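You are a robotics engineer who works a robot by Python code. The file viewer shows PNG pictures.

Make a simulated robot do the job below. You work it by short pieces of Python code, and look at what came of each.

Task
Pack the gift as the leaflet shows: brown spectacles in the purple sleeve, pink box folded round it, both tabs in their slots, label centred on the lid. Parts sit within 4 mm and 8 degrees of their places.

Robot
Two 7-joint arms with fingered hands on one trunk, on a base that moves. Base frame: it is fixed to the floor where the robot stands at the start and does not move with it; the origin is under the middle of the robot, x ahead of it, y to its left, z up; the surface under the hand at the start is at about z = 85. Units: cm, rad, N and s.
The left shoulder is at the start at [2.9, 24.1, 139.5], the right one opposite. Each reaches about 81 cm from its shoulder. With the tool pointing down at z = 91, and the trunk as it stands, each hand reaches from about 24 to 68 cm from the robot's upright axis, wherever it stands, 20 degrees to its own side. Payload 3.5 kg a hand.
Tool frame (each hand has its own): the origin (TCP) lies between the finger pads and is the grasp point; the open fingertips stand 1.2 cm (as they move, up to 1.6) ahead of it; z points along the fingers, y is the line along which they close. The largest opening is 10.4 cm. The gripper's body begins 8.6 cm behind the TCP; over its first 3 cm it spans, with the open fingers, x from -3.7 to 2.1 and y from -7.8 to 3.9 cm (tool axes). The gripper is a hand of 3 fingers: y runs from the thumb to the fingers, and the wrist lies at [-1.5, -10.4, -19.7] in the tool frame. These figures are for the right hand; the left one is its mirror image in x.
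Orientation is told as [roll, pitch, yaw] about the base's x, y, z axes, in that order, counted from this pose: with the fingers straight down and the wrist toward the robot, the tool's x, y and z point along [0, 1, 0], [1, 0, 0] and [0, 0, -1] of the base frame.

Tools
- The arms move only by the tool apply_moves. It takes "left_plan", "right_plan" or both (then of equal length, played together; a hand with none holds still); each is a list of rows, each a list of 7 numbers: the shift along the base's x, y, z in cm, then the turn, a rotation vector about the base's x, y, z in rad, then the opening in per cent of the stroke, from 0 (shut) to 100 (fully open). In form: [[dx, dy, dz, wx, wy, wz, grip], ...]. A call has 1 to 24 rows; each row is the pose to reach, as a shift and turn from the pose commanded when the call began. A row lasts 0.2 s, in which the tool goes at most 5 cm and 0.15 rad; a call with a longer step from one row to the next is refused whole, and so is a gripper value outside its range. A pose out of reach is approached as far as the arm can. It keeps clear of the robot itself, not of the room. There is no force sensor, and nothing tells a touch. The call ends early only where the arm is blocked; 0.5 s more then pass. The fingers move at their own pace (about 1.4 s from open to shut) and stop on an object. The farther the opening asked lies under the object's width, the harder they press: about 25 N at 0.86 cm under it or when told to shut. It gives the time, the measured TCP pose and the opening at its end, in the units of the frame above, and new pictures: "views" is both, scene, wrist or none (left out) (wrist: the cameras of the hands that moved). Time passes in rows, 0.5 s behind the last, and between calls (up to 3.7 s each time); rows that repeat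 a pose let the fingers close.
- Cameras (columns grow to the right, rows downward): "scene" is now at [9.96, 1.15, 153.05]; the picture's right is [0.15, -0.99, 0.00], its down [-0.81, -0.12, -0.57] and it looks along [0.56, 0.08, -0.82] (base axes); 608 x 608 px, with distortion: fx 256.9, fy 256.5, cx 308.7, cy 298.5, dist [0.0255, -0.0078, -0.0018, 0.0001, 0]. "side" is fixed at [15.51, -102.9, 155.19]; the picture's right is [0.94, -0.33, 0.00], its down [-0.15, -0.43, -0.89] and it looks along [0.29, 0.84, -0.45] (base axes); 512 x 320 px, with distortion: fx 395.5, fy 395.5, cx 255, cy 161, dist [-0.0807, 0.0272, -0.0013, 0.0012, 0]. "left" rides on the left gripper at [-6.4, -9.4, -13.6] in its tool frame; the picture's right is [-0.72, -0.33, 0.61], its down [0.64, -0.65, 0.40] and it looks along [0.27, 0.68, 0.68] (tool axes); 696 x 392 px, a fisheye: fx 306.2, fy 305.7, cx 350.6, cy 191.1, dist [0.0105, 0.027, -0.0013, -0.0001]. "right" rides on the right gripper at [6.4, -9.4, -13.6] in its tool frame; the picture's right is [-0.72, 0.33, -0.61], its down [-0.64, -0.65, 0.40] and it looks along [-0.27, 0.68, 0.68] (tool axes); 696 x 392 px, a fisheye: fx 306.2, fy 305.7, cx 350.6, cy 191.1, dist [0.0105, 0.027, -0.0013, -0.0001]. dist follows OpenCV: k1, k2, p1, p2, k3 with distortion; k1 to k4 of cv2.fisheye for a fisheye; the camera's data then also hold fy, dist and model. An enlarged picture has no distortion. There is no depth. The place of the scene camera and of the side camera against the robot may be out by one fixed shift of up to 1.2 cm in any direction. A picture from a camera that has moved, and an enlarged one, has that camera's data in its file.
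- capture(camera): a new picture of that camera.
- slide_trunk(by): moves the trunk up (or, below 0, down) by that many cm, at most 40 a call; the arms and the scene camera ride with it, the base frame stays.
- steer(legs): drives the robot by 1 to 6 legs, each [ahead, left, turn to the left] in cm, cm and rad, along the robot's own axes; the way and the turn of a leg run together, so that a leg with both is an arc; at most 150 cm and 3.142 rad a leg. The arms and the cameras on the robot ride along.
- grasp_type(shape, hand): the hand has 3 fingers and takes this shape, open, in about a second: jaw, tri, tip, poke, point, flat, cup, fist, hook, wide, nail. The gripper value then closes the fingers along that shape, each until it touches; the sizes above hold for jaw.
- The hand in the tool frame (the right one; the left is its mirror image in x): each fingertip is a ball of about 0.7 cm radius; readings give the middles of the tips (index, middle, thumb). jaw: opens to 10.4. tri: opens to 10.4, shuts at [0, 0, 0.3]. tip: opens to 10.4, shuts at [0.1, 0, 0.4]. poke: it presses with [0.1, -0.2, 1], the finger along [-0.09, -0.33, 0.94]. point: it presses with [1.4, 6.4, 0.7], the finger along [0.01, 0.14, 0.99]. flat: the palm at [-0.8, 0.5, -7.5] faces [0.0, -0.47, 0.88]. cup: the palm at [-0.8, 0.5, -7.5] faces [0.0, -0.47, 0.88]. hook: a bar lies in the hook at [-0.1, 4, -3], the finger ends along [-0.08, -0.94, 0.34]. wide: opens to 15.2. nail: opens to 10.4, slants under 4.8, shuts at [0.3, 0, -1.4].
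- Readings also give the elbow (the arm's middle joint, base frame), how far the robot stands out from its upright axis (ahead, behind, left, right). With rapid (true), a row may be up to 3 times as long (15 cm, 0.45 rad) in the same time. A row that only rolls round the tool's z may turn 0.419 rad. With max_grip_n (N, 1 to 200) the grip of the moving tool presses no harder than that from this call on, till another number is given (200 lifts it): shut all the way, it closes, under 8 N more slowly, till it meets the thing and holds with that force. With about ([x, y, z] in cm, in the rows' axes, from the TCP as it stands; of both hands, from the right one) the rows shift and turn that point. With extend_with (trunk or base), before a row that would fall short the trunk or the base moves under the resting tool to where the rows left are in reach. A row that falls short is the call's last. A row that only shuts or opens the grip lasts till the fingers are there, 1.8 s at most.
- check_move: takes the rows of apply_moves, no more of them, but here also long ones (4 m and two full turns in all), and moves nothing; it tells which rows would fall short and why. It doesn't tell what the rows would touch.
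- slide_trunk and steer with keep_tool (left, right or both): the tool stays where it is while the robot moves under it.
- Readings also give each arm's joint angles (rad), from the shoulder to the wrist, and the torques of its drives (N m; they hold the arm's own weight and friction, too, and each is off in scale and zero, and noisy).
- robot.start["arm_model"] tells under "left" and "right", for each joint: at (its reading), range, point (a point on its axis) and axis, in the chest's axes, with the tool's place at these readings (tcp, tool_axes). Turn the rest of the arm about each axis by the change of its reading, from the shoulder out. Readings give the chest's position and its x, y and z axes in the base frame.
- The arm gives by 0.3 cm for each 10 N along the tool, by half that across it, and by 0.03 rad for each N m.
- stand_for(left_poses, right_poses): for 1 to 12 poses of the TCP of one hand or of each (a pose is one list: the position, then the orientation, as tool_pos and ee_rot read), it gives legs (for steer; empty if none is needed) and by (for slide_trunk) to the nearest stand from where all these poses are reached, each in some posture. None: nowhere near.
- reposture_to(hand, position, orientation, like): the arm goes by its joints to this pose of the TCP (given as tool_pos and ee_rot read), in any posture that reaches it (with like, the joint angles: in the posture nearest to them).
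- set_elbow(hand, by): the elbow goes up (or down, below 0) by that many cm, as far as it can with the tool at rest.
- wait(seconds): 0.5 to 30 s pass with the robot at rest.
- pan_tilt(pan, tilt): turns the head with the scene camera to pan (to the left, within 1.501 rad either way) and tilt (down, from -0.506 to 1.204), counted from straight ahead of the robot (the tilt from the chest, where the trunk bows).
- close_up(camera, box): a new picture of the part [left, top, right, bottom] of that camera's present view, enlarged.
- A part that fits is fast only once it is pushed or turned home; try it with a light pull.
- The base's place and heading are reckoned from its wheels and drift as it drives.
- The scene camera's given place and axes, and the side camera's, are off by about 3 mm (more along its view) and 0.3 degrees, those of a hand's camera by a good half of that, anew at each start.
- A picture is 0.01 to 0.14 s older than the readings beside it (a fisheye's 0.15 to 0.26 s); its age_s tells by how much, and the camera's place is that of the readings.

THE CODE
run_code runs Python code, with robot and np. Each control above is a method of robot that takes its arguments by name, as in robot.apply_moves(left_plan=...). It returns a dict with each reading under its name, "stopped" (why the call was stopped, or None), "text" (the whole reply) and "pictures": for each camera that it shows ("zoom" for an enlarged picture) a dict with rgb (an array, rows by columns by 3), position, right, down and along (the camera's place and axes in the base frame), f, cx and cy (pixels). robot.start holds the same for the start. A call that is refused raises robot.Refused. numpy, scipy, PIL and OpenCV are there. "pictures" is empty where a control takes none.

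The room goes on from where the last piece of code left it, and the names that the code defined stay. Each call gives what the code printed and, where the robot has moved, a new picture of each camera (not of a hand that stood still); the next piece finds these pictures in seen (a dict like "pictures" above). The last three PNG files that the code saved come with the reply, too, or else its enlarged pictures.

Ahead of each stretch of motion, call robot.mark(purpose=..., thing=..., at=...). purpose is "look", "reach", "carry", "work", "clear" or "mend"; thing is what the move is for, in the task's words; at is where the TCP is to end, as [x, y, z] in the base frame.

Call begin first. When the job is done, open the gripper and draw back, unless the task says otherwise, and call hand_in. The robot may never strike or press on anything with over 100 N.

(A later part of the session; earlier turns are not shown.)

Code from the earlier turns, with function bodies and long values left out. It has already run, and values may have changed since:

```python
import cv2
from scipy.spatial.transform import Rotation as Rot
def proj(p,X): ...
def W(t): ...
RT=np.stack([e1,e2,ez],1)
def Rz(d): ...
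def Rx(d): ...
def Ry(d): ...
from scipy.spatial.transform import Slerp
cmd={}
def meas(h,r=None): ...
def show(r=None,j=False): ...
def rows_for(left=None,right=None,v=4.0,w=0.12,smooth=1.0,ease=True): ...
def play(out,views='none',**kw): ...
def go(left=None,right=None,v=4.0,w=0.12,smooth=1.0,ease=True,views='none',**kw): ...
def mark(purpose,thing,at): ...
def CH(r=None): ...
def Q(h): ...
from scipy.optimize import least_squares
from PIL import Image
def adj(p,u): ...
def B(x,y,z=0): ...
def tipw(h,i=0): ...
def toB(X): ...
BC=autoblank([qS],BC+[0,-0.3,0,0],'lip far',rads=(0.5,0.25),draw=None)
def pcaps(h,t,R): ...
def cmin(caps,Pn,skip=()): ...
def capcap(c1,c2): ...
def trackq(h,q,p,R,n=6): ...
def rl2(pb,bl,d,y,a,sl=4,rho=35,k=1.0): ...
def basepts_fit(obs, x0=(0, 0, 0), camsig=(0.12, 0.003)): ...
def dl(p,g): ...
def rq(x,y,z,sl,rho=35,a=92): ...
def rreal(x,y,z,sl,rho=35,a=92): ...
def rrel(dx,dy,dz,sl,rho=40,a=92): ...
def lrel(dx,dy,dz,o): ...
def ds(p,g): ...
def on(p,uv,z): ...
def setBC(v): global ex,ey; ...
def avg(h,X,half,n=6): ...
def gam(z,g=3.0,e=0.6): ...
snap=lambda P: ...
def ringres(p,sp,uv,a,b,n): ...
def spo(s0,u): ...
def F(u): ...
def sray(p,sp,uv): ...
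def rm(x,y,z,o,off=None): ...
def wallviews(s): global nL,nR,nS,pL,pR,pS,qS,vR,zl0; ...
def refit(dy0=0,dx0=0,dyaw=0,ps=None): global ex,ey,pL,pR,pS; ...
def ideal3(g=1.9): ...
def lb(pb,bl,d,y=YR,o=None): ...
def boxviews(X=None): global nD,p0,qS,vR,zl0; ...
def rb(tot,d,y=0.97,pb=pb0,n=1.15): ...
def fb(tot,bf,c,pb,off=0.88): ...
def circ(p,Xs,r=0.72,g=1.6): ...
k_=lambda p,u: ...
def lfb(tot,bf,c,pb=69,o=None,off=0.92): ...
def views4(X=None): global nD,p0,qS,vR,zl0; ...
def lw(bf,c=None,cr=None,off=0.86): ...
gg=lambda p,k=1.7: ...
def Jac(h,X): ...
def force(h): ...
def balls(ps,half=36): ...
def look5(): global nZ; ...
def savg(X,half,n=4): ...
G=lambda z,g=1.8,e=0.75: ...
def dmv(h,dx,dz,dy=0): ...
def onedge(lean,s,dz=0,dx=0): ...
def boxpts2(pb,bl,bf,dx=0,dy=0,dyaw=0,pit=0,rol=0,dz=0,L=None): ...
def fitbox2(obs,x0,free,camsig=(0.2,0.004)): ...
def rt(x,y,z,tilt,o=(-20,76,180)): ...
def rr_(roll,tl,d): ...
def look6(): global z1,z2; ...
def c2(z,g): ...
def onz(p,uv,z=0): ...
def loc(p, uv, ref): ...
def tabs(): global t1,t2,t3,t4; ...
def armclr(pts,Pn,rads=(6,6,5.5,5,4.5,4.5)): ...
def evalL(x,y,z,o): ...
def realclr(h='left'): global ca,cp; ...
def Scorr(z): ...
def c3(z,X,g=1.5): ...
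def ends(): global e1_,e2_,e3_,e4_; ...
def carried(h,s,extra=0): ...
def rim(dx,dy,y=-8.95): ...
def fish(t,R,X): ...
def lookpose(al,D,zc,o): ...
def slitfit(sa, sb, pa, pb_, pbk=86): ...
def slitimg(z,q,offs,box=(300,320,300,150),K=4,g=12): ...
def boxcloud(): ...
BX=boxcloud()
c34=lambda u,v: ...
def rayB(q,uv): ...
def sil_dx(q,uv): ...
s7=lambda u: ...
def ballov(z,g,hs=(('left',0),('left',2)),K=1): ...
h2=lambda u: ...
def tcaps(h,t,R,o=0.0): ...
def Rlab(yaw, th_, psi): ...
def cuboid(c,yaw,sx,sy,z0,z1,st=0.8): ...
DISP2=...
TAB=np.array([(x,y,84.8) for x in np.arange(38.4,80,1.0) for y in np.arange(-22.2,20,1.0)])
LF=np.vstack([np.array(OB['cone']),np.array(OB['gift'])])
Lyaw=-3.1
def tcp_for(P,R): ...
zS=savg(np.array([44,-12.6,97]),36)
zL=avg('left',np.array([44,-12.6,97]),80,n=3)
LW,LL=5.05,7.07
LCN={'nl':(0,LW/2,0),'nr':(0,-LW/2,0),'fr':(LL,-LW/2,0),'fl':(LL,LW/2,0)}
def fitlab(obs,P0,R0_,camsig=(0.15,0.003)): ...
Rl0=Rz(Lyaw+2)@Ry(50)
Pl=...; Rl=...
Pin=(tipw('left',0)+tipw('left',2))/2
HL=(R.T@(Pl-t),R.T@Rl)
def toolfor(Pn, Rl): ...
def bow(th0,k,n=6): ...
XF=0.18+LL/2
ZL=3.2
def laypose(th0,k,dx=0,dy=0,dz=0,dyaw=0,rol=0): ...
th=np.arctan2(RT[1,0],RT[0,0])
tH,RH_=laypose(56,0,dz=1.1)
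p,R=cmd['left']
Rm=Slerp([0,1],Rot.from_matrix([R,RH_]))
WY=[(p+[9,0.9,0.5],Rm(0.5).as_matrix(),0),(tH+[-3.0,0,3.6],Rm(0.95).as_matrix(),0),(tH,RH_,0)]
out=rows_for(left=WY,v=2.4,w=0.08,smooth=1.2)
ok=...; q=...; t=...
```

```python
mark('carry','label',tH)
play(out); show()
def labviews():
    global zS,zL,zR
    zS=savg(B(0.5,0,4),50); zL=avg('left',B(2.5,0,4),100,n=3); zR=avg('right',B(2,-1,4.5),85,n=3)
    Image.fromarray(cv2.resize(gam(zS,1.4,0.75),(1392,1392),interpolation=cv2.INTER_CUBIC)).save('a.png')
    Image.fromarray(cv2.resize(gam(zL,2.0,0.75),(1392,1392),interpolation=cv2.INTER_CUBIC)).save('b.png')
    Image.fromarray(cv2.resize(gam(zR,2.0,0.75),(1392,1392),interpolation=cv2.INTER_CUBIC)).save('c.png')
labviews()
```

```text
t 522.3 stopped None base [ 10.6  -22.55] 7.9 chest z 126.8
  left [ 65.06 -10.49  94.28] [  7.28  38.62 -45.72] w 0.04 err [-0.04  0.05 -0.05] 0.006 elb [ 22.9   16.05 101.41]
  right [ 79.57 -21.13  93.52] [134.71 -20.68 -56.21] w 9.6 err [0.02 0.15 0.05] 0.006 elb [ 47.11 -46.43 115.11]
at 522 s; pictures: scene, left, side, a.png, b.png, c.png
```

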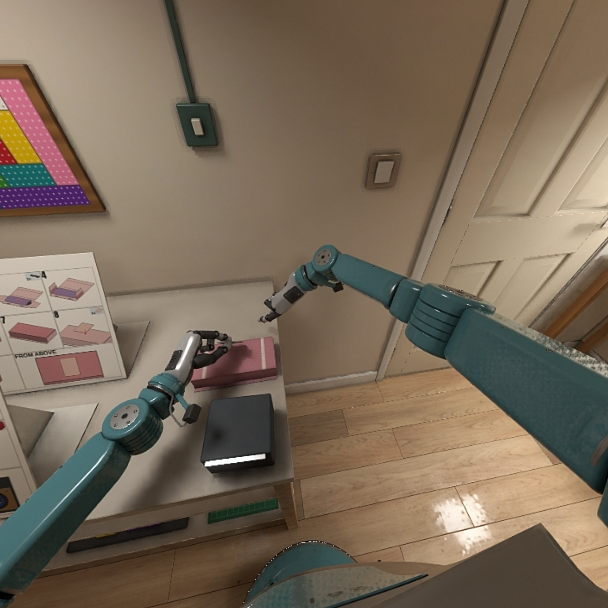

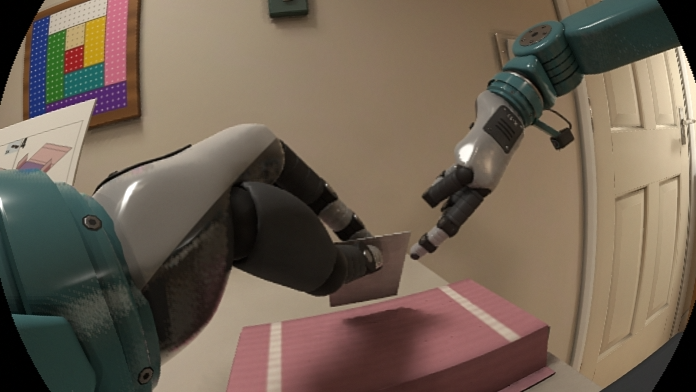

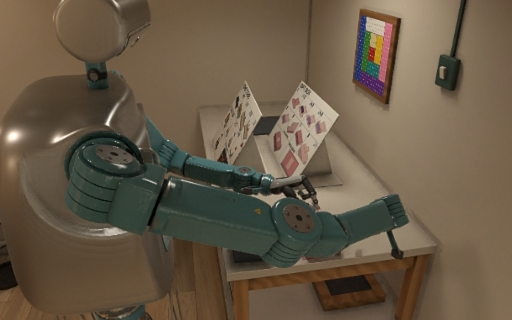

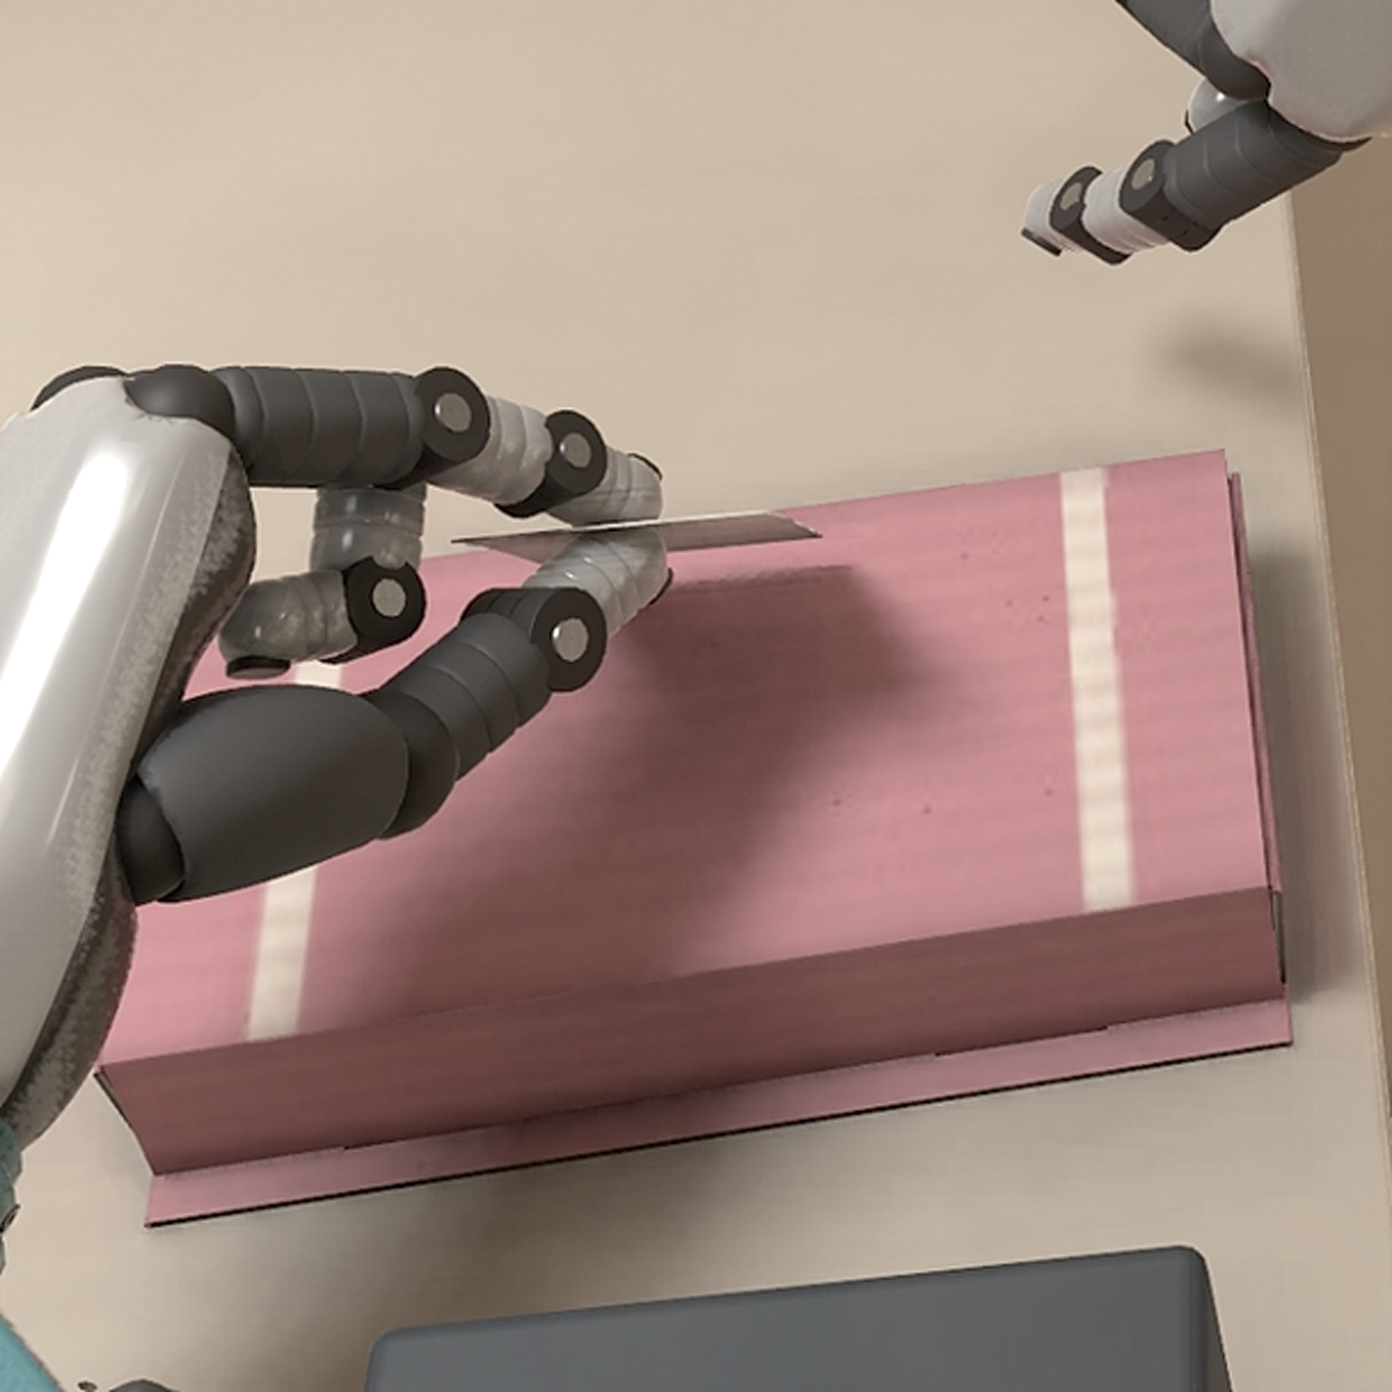

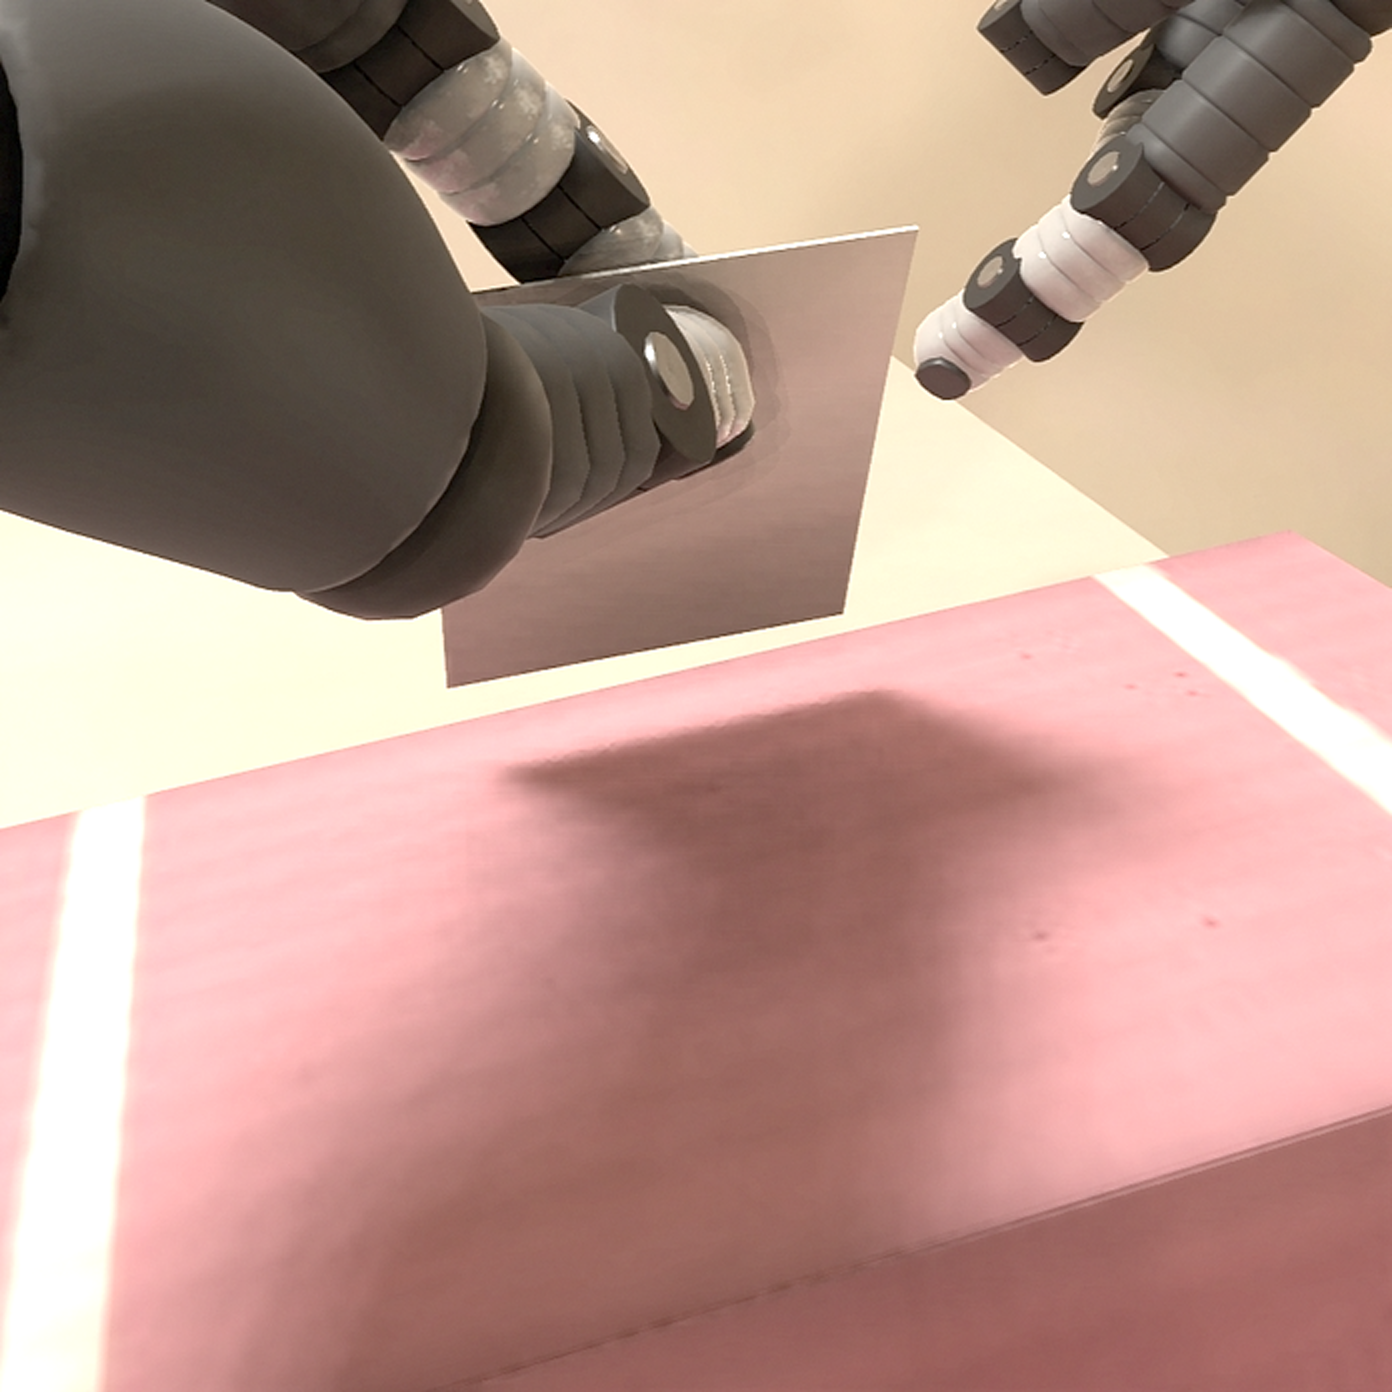

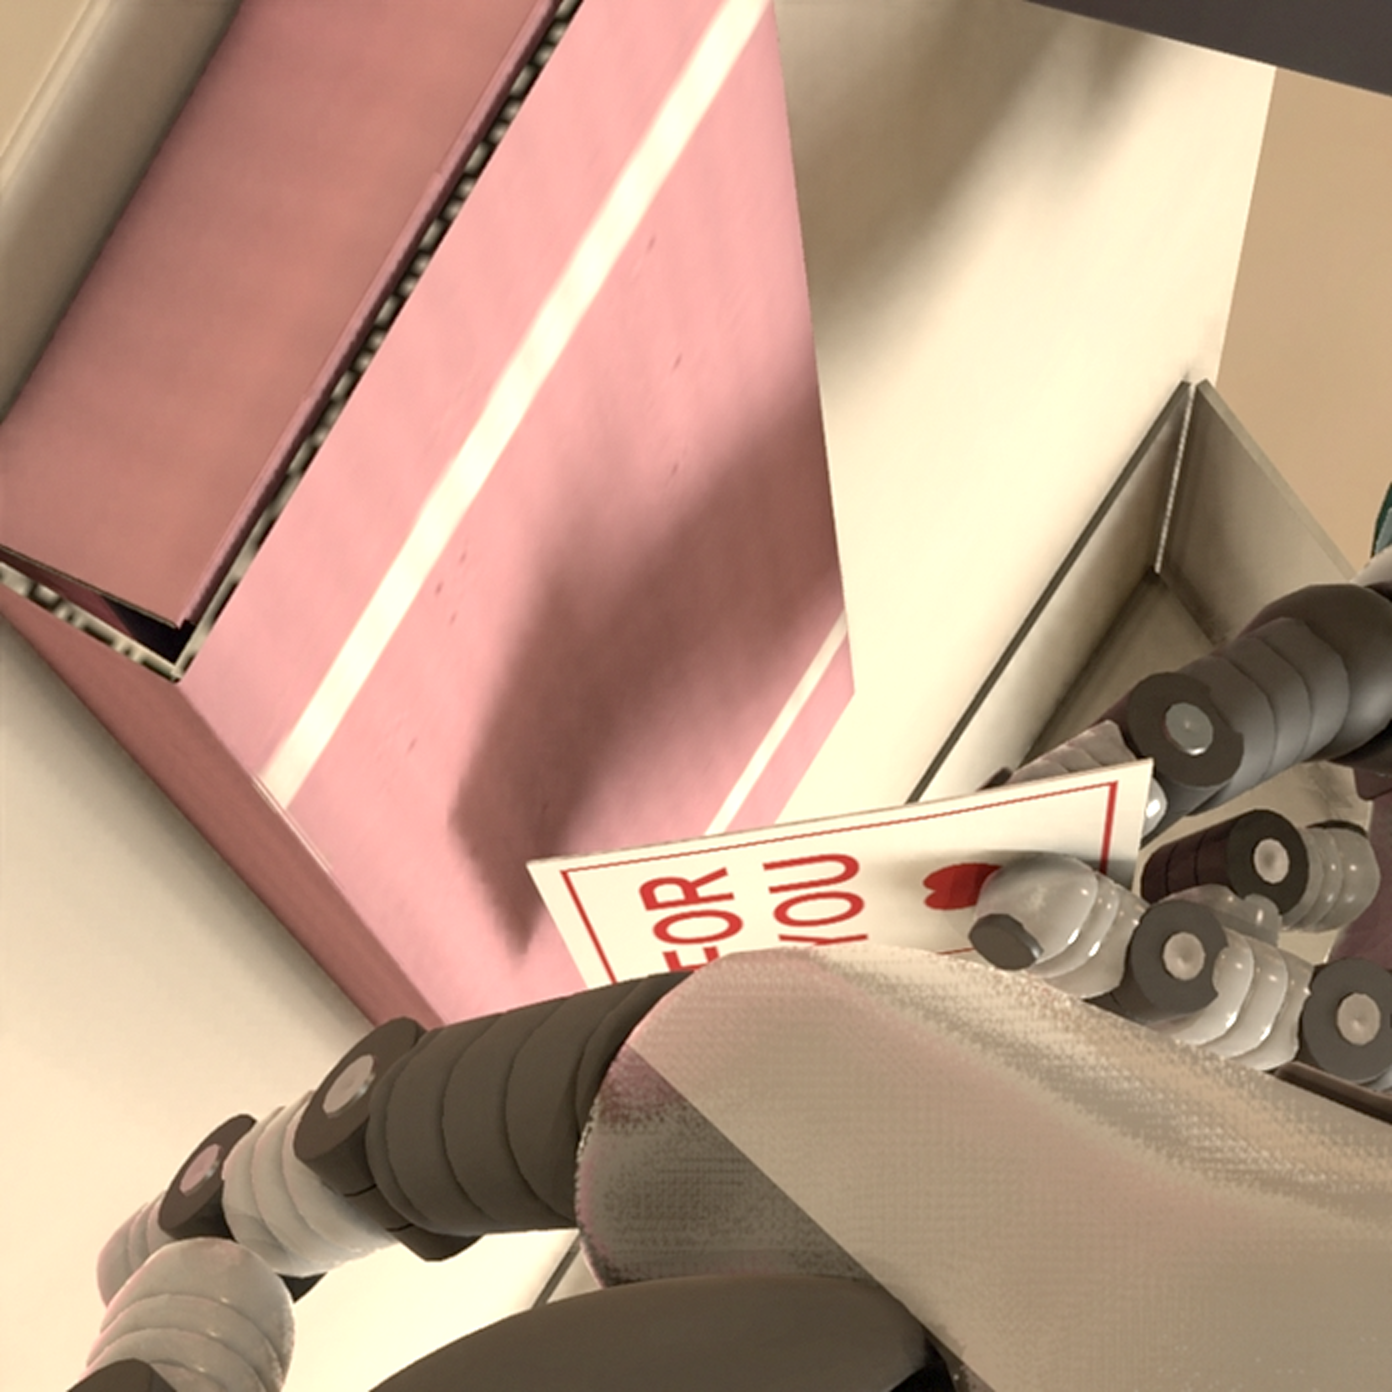

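```python
def lidmodel(w):
    hx,s1,s2,cx,cy,yw=w; Rr=Rz(yw); f=lambda x,y,z=3.2:B(*(Rr@[x,y,0]+[cx,cy,z]))
    d={'BR':f(hx,-9.72),'BL':f(hx,9.72),'FR':f(-hx,-9.72),'FL':f(-hx,9.72)}
    for n,sx in(('b',1),('f',-1)):
        for m,sy in(('r',-1),('l',1)): d[n+m+'i']=f(sx*hx,sy*s1); d[n+m+'o']=f(sx*hx,sy*s2)
    return d
def fitall(obs,P0,R0_,free_pts=(),camsig=(0.2,0.004)):
    n=12+3*len(free_pts); w0=np.array([4.87,6.6,7.4,0.18,0,0])
    def un(u):
        w=w0+u[6:12]; d=lidmodel(w); P=P0+u[:3]; R=Rot.from_rotvec(u[3:6]).as_matrix()@R0_
        for k in LCN: d[k]=P+R@LCN[k]
        for i,k in enumerate(free_pts): d[k]=P0+R0_@LCN[k]+u[12+3*i:15+3*i]
        return P,R,w,d,[adj(p,u[n+6*i:n+6+6*i]) for i,(p,_) in enumerate(obs)]
    def F(u):
        P,R,w,d,ps=un(u); o=[]
        for p,(_,ob) in zip(ps,obs):
            X=W(np.array([d[k] for k in ob])); uv=np.array([(np.array(v)+.5)*p['rgb'].shape[1]/1392-.5 for v in ob.values()])
            o.append(((proj(p,X)-uv)*np.linalg.norm(X-p['position'],axis=1)[:,None]/p['f']/0.035).ravel())
        return np.concatenate(o+[(u[n:].reshape(-1,6)/np.repeat(camsig,3)).ravel(),u[:n]/np.r_[[5]*3,[1]*3,[0.2,1,1,0.3,0.3,1],[5]*(n-12)]])
    s=least_squares(F,np.zeros(n+6*len(obs))+1e-6,x_scale='jac'); P,R,w,d,ps=un(s.x); m=sum(2*len(o[1]) for o in obs)
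    print('max res %.2f rms %.3f'%(abs(s.fun[:m]).max()*0.035,s.fun[:m].std()*0.035),'lid',w.round(2),'cams',s.x[n:].reshape(-1,6)[:,:3].round(2).tolist())
    tol=lambda X:Rz(-w[5])@(toB(X)-[w[3],w[4],3.2])
    for k in LCN: print(' ',k,tol(d[k]))
    return P,R,w,d,ps,tol,s
t,R=meas('left')
obsA=[(zS,{'BR':(1224,449),'FR':(1269,886),'FL':(104,1066),'bri':(1060,472),'bro':(1106,465),'fri':(1087,911),'fro':(1135,904),'flo':(248,1043),'fli':(297,1036),'nl':(452,541),'nr':(775,512),'fr':(822,536)}),
      (zL,{'BR':(1287,531),'bri':(1092,575),'bro':(1150,563),'blo':(79,811),'bli':(146,796),'nr':(918,228),'fr':(844,612),'fl':(447,687)}),
      (zR,{'BR':(180,683),'FL':(854,692),'bro':(262,778),'bri':(289,808),'fr':(527,862),'nr':(1152,762)})]
Pl,Rl,w_,d_,ps,tol,s_=fitall(obsA,t+R@HL[0],R@HL[1])
print('label ypr vs lid',Rot.from_matrix(Rz(-BC[3]-w_[5])@Rl).as_euler('ZYX',degrees=True).round(1)); print((s_.fun[:52]*0.035).round(2))
```

```text
max res 0.08 rms 0.028 lid [4.87 6.58 7.42 0.31 0.01 0.22] cams [[-0.04, 0.04, 0.17], [-0.19, 0.34, 0.06], [0.18, -0.38, -0.13]]
  nl [-0.63  2.65  7.12]
  nr [-0.78 -2.4   6.95]
  fr [ 3.21 -2.31  1.11]
  fl [3.36 2.73 1.28]
label ypr vs lid [ 1.2 55.6  3.5]
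[ 0.01 -0.   -0.01 -0.05 -0.03  0.01  0.02 -0.   -0.02  0.01 -0.    0.01  0.01 -0.   -0.04  0.02  0.01 -0.    0.07  0.01 -0.08 -0.02  0.07  0.01
  0.06 -0.03  0.01  0.01 -0.05 -0.    0.    0.01  0.01 -0.    0.01 -0.01 -0.05  0.04 -0.01 -0.01  0.03 -0.03  0.01 -0.   -0.02  0.01 -0.05  0.02
  0.01  0.02  0.01 -0.01]
at 522 s; pictures: none, as the robot has not moved
```

```python
pc,Rc=cmd['left']; HL=(Rc.T@(Pl-pc),Rc.T@Rl)   # relative to the commanded pose
LID=dict(dx=w_[3]-0.18,dy=w_[4],dyaw=w_[5])
t,R=laypose(56,0,dz=0.35,**LID); print(t-pc,np.degrees(Rot.from_matrix(R@Rc.T).as_rotvec()))
mark('carry','label',t)
go(left=[(t,R,0)],v=0.4,w=0.03)
labviews()
```

```text
[ 0.28 -0.15 -0.83] [-1.95  0.34  1.65]
t 523.3 stopped None base [ 10.6  -22.55] 7.9 chest z 126.8
  left [ 65.37 -10.54  93.47] [ 10.49  37.93 -48.24] w 0.04 err [-0.01  0.16 -0.03] 0.005 elb [ 22.25  14.   100.16]
  right [ 79.57 -21.13  93.52] [134.71 -20.68 -56.21] w 9.6 err [0.02 0.15 0.05] 0.006 elb [ 47.11 -46.43 115.11]
at 523 s; pictures: scene, left, side, a.png, b.png, c.png
```

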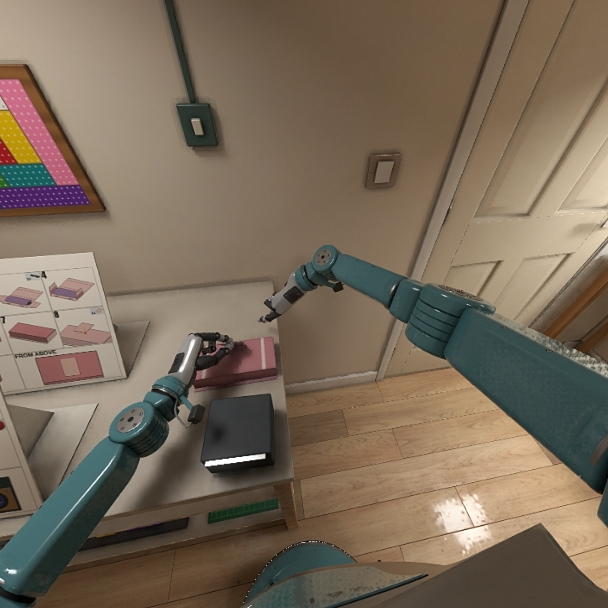

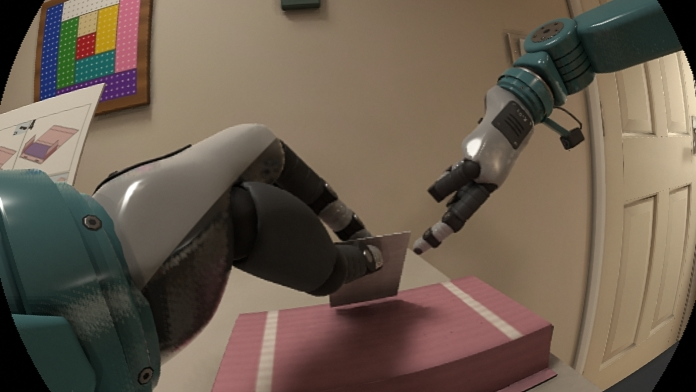

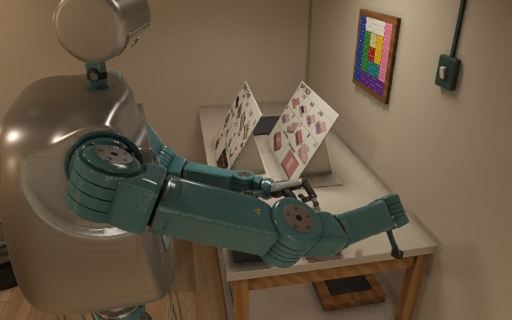

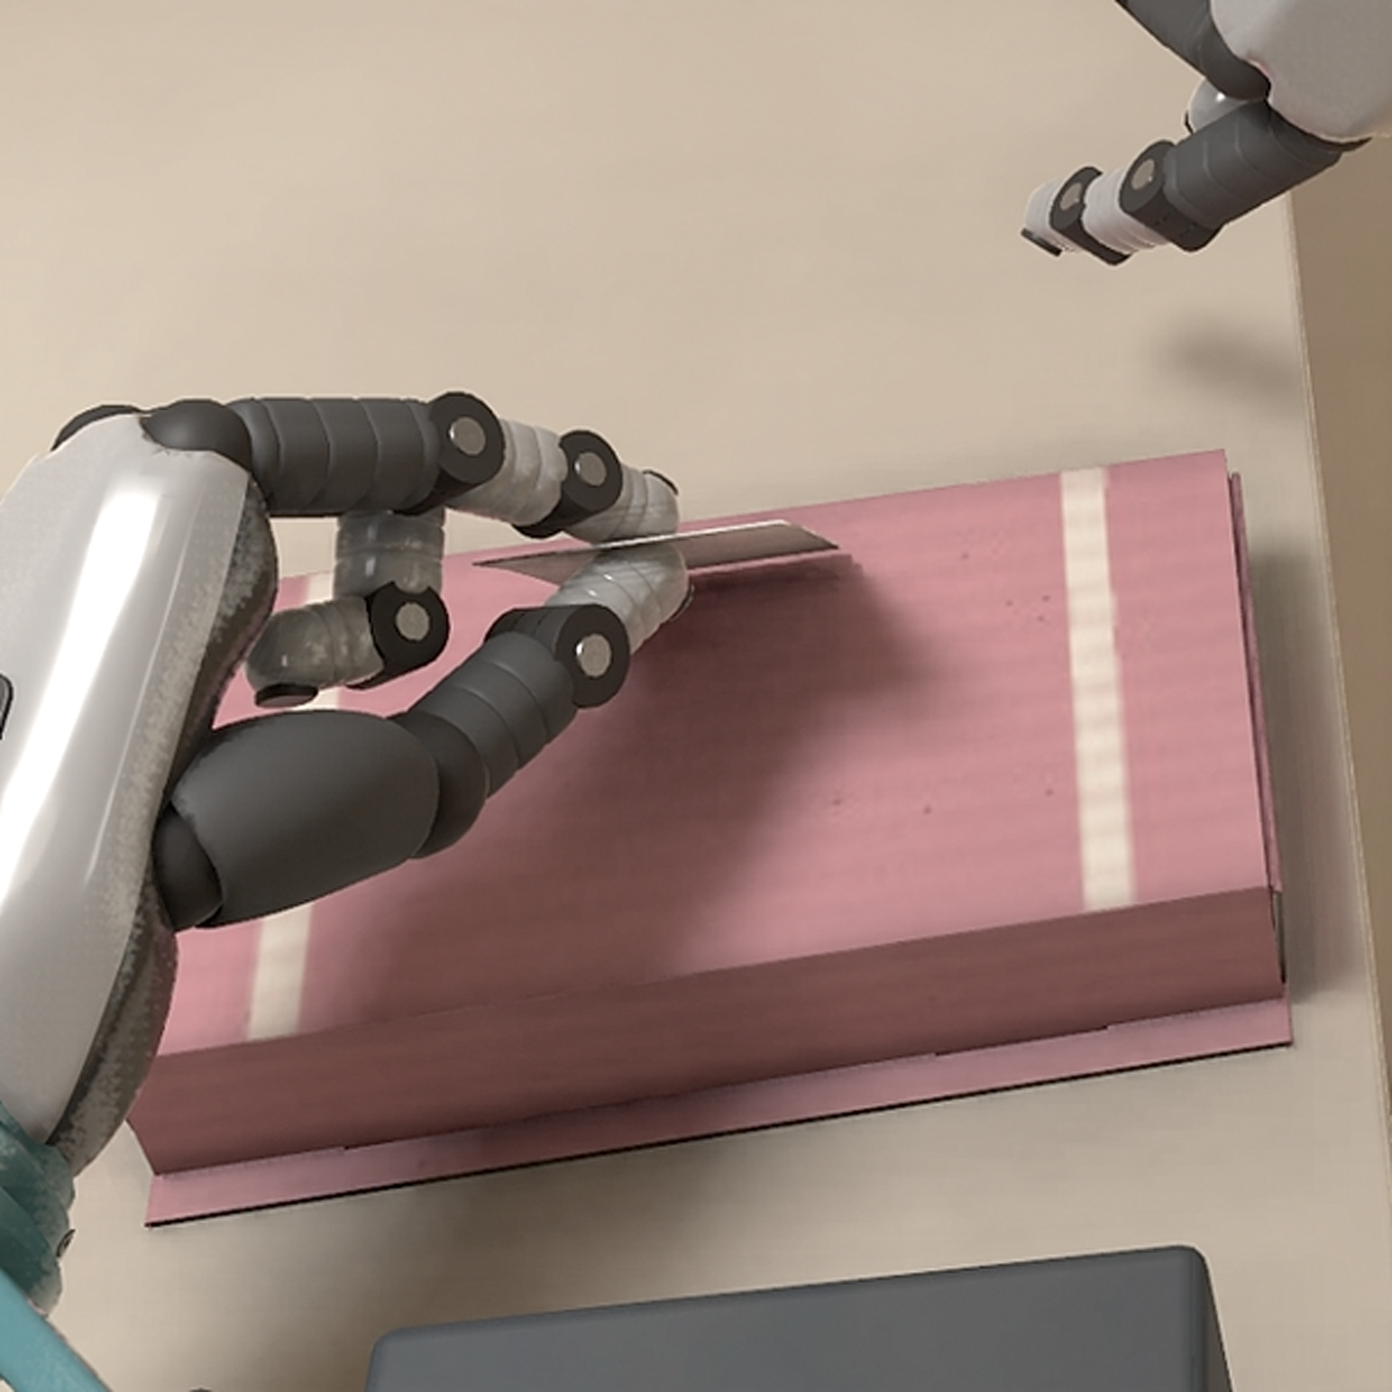

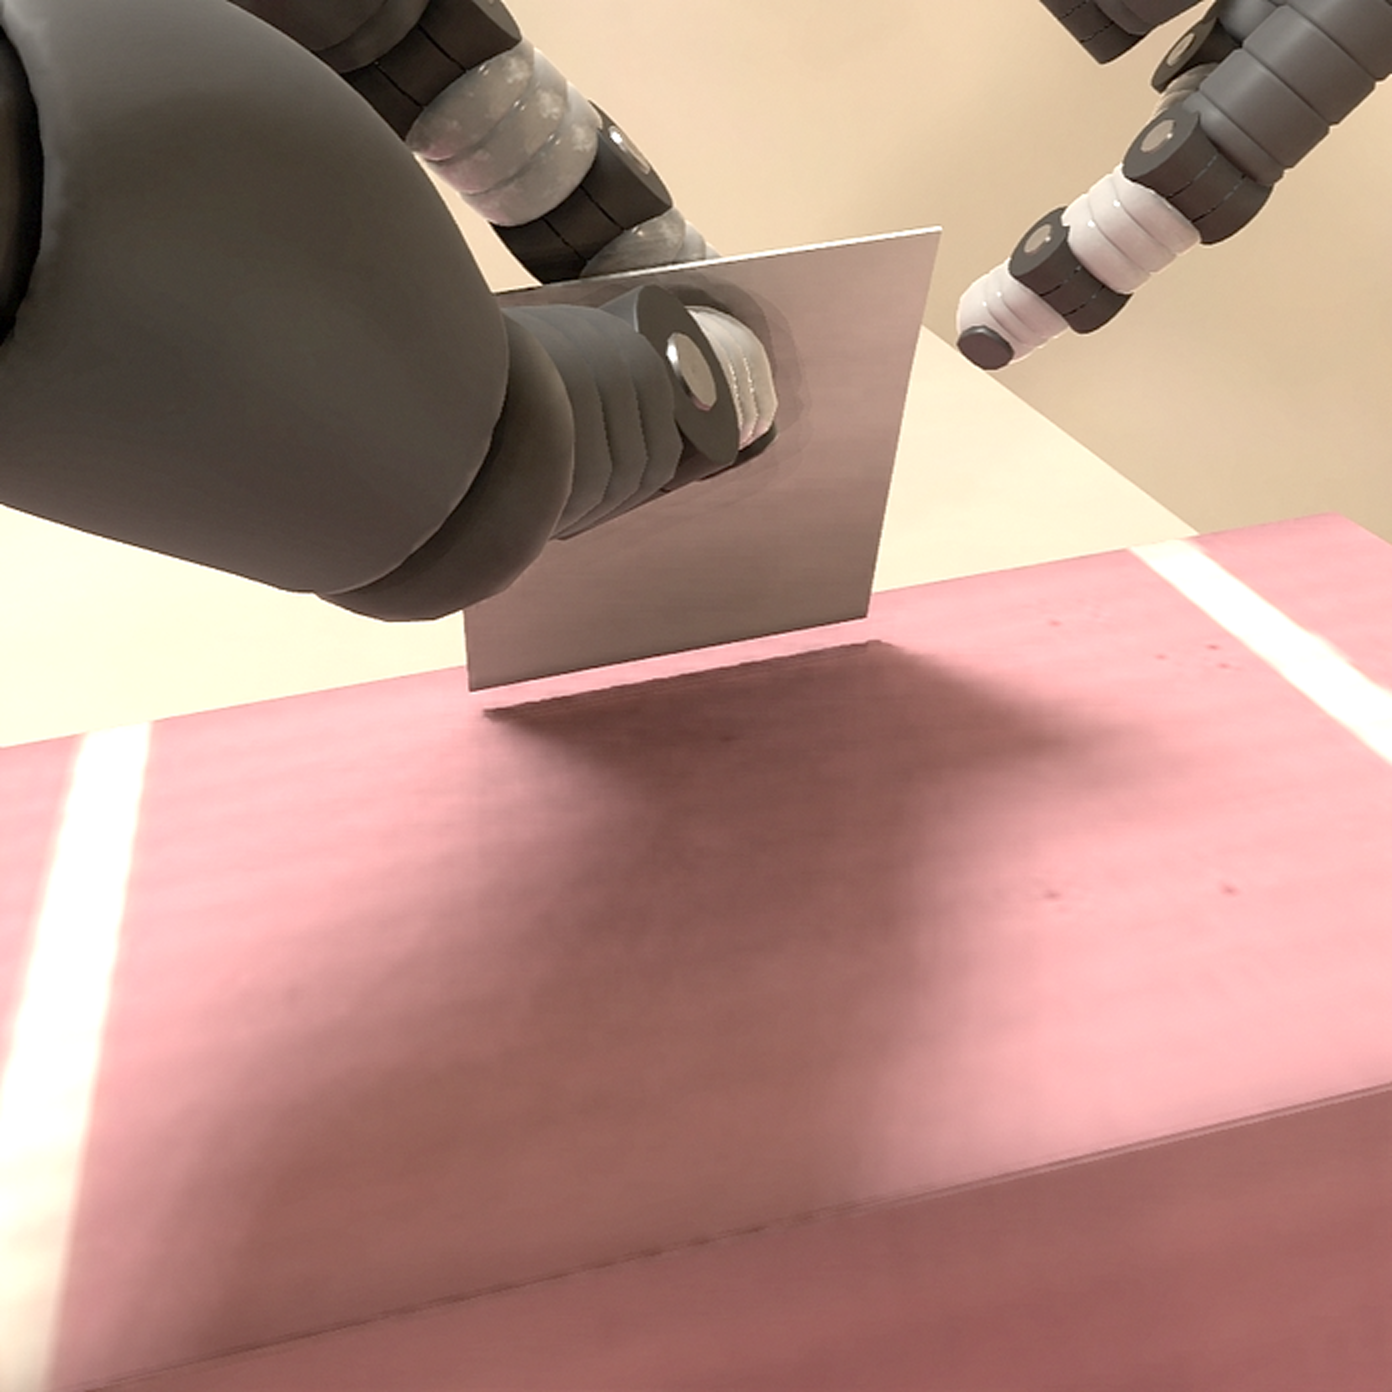

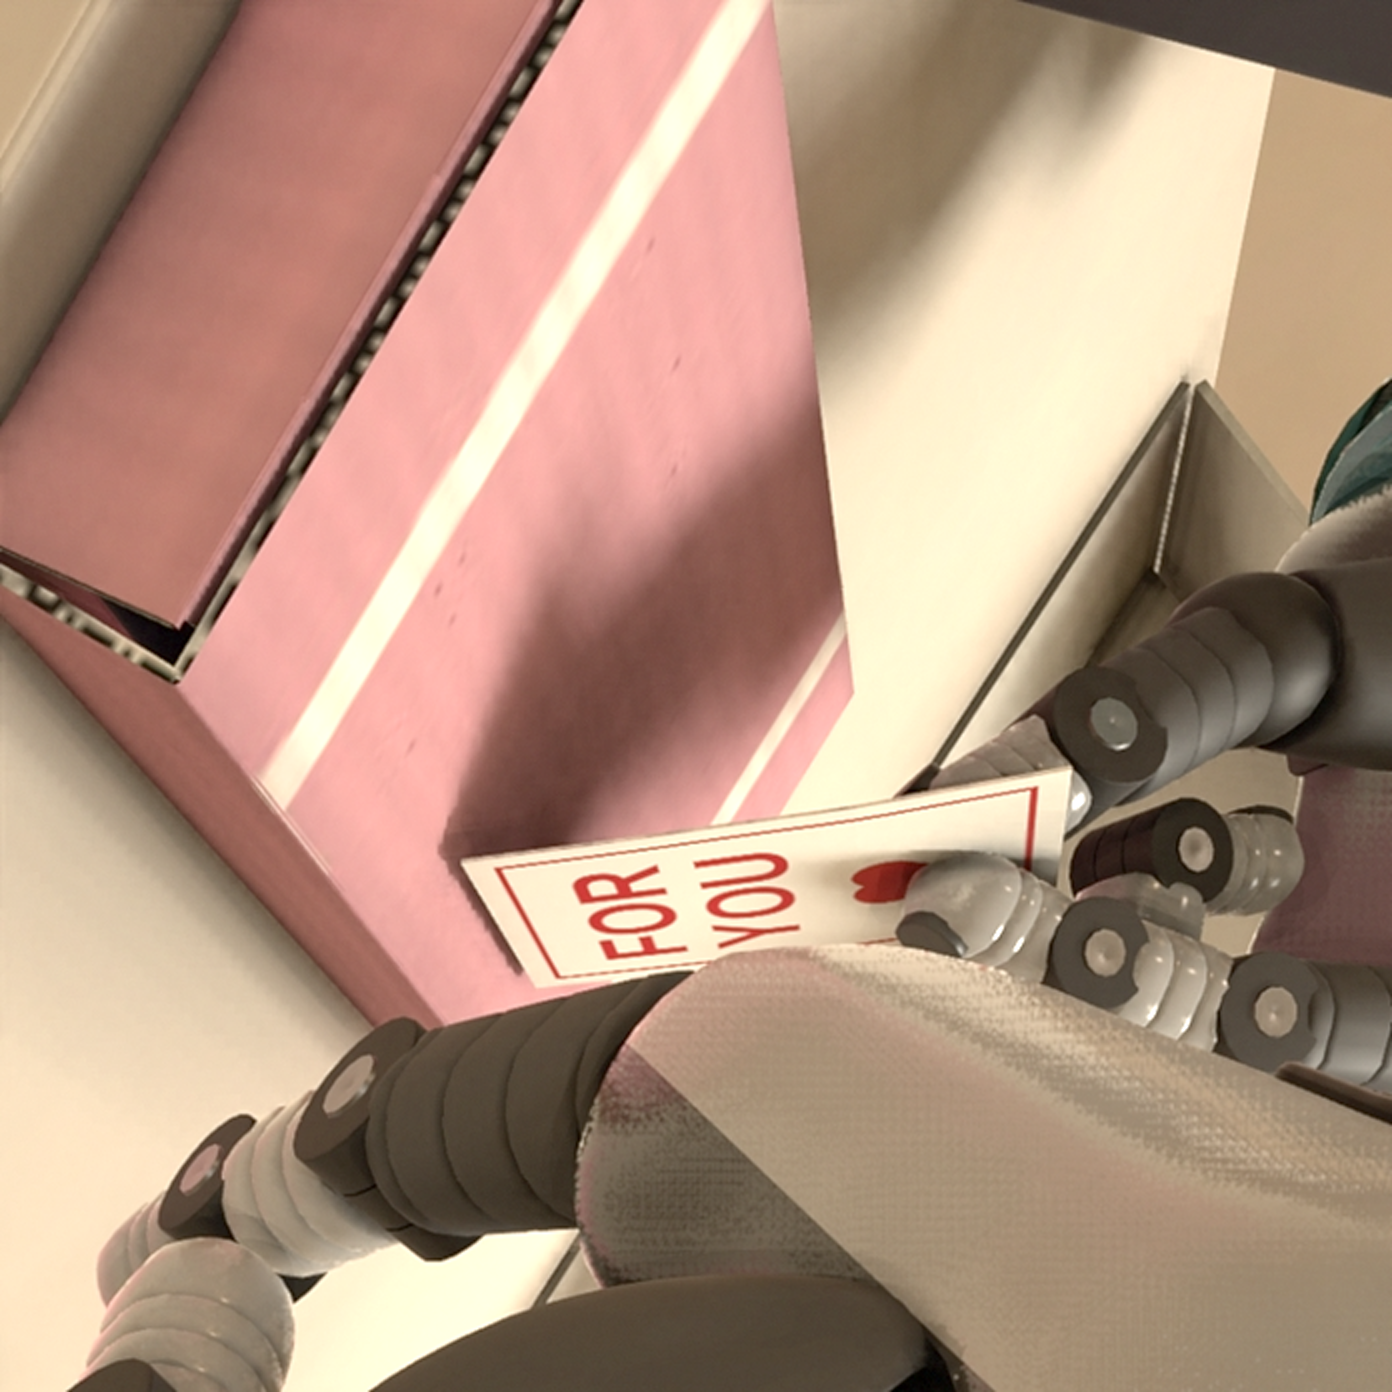

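```python
SL={'BR':(1224,449),'FR':(1269,886),'FL':(104,1066),'bri':(1060,472),'bro':(1106,465),'fri':(1087,911),'fro':(1135,904),'flo':(248,1043),'fli':(297,1036)}
RLd={'BR':(180,683),'FL':(854,692),'bro':(262,778),'bri':(289,808)}
obsA=[(zS,dict(SL,nl=(473,564),nr=(787,521),fr=(839,548),blo=(305,574))),
      (zL,{'BR':(1337,513),'bri':(1128,548),'bro':(1187,539),'blo':(82,733),'bli':(153,721),'nr':(941,228),'fr':(867,616),'fl':(469,691)}),
      (zR,dict(RLd,fr=(462,860),nr=(1071,769),fl=(536,987)))]
pc,Rc=cmd['left']
Pl,Rl,w_,d_,ps,tol,s_=fitall(obsA,pc+Rc@HL[0],Rc@HL[1])
print('label ypr vs lid',Rot.from_matrix(Rz(-BC[3]-w_[5])@Rl).as_euler('ZYX',degrees=True).round(1))
```

```text
max res 0.08 rms 0.025 lid [ 4.88  6.57  7.42  0.33 -0.04  0.07] cams [[0.0, 0.18, 0.23], [-0.22, 0.19, 0.12], [0.15, -0.34, -0.22]]
  nl [-0.39  2.61  6.19]
  nr [-0.37 -2.44  6.18]
  fr [ 3.58 -2.42  0.31]
  fl [3.56 2.63 0.32]
label ypr vs lid [ 0.3 56.1  0.1]
at 523 s; pictures: none, as the robot has not moved
```

```python
pc,Rc=cmd['left']; HL=(Rc.T@(Pl-pc),Rc.T@Rl); LID=dict(dx=w_[3]-0.18,dy=w_[4],dyaw=w_[5])
seq=[laypose(56,0,dz=0.2,**LID),laypose(56,0,dz=0.04,**LID)]+[laypose(56,k,**LID) for k in(0.004,0.009,0.014,0.019,0.023,0.025)]
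mark('carry','label',seq[-1][0])
play({'left':[(t,R,0) for t,R in seq]}); show()
labviews()
```

```text
t 525.4 stopped None base [ 10.6  -22.55] 7.9 chest z 126.8
  left [ 64.17 -10.52  92.24] [ 10.38  38.16 -48.07] w 0.04 err [-0.11  0.28  0.03] 0.006 elb [20.71 12.6  99.46]
  right [ 79.55 -21.13  93.52] [134.71 -20.68 -56.21] w 9.6 err [0.   0.16 0.05] 0.006 elb [ 47.11 -46.43 115.11]
at 525 s; pictures: scene, left, side, a.png, b.png, c.png
```

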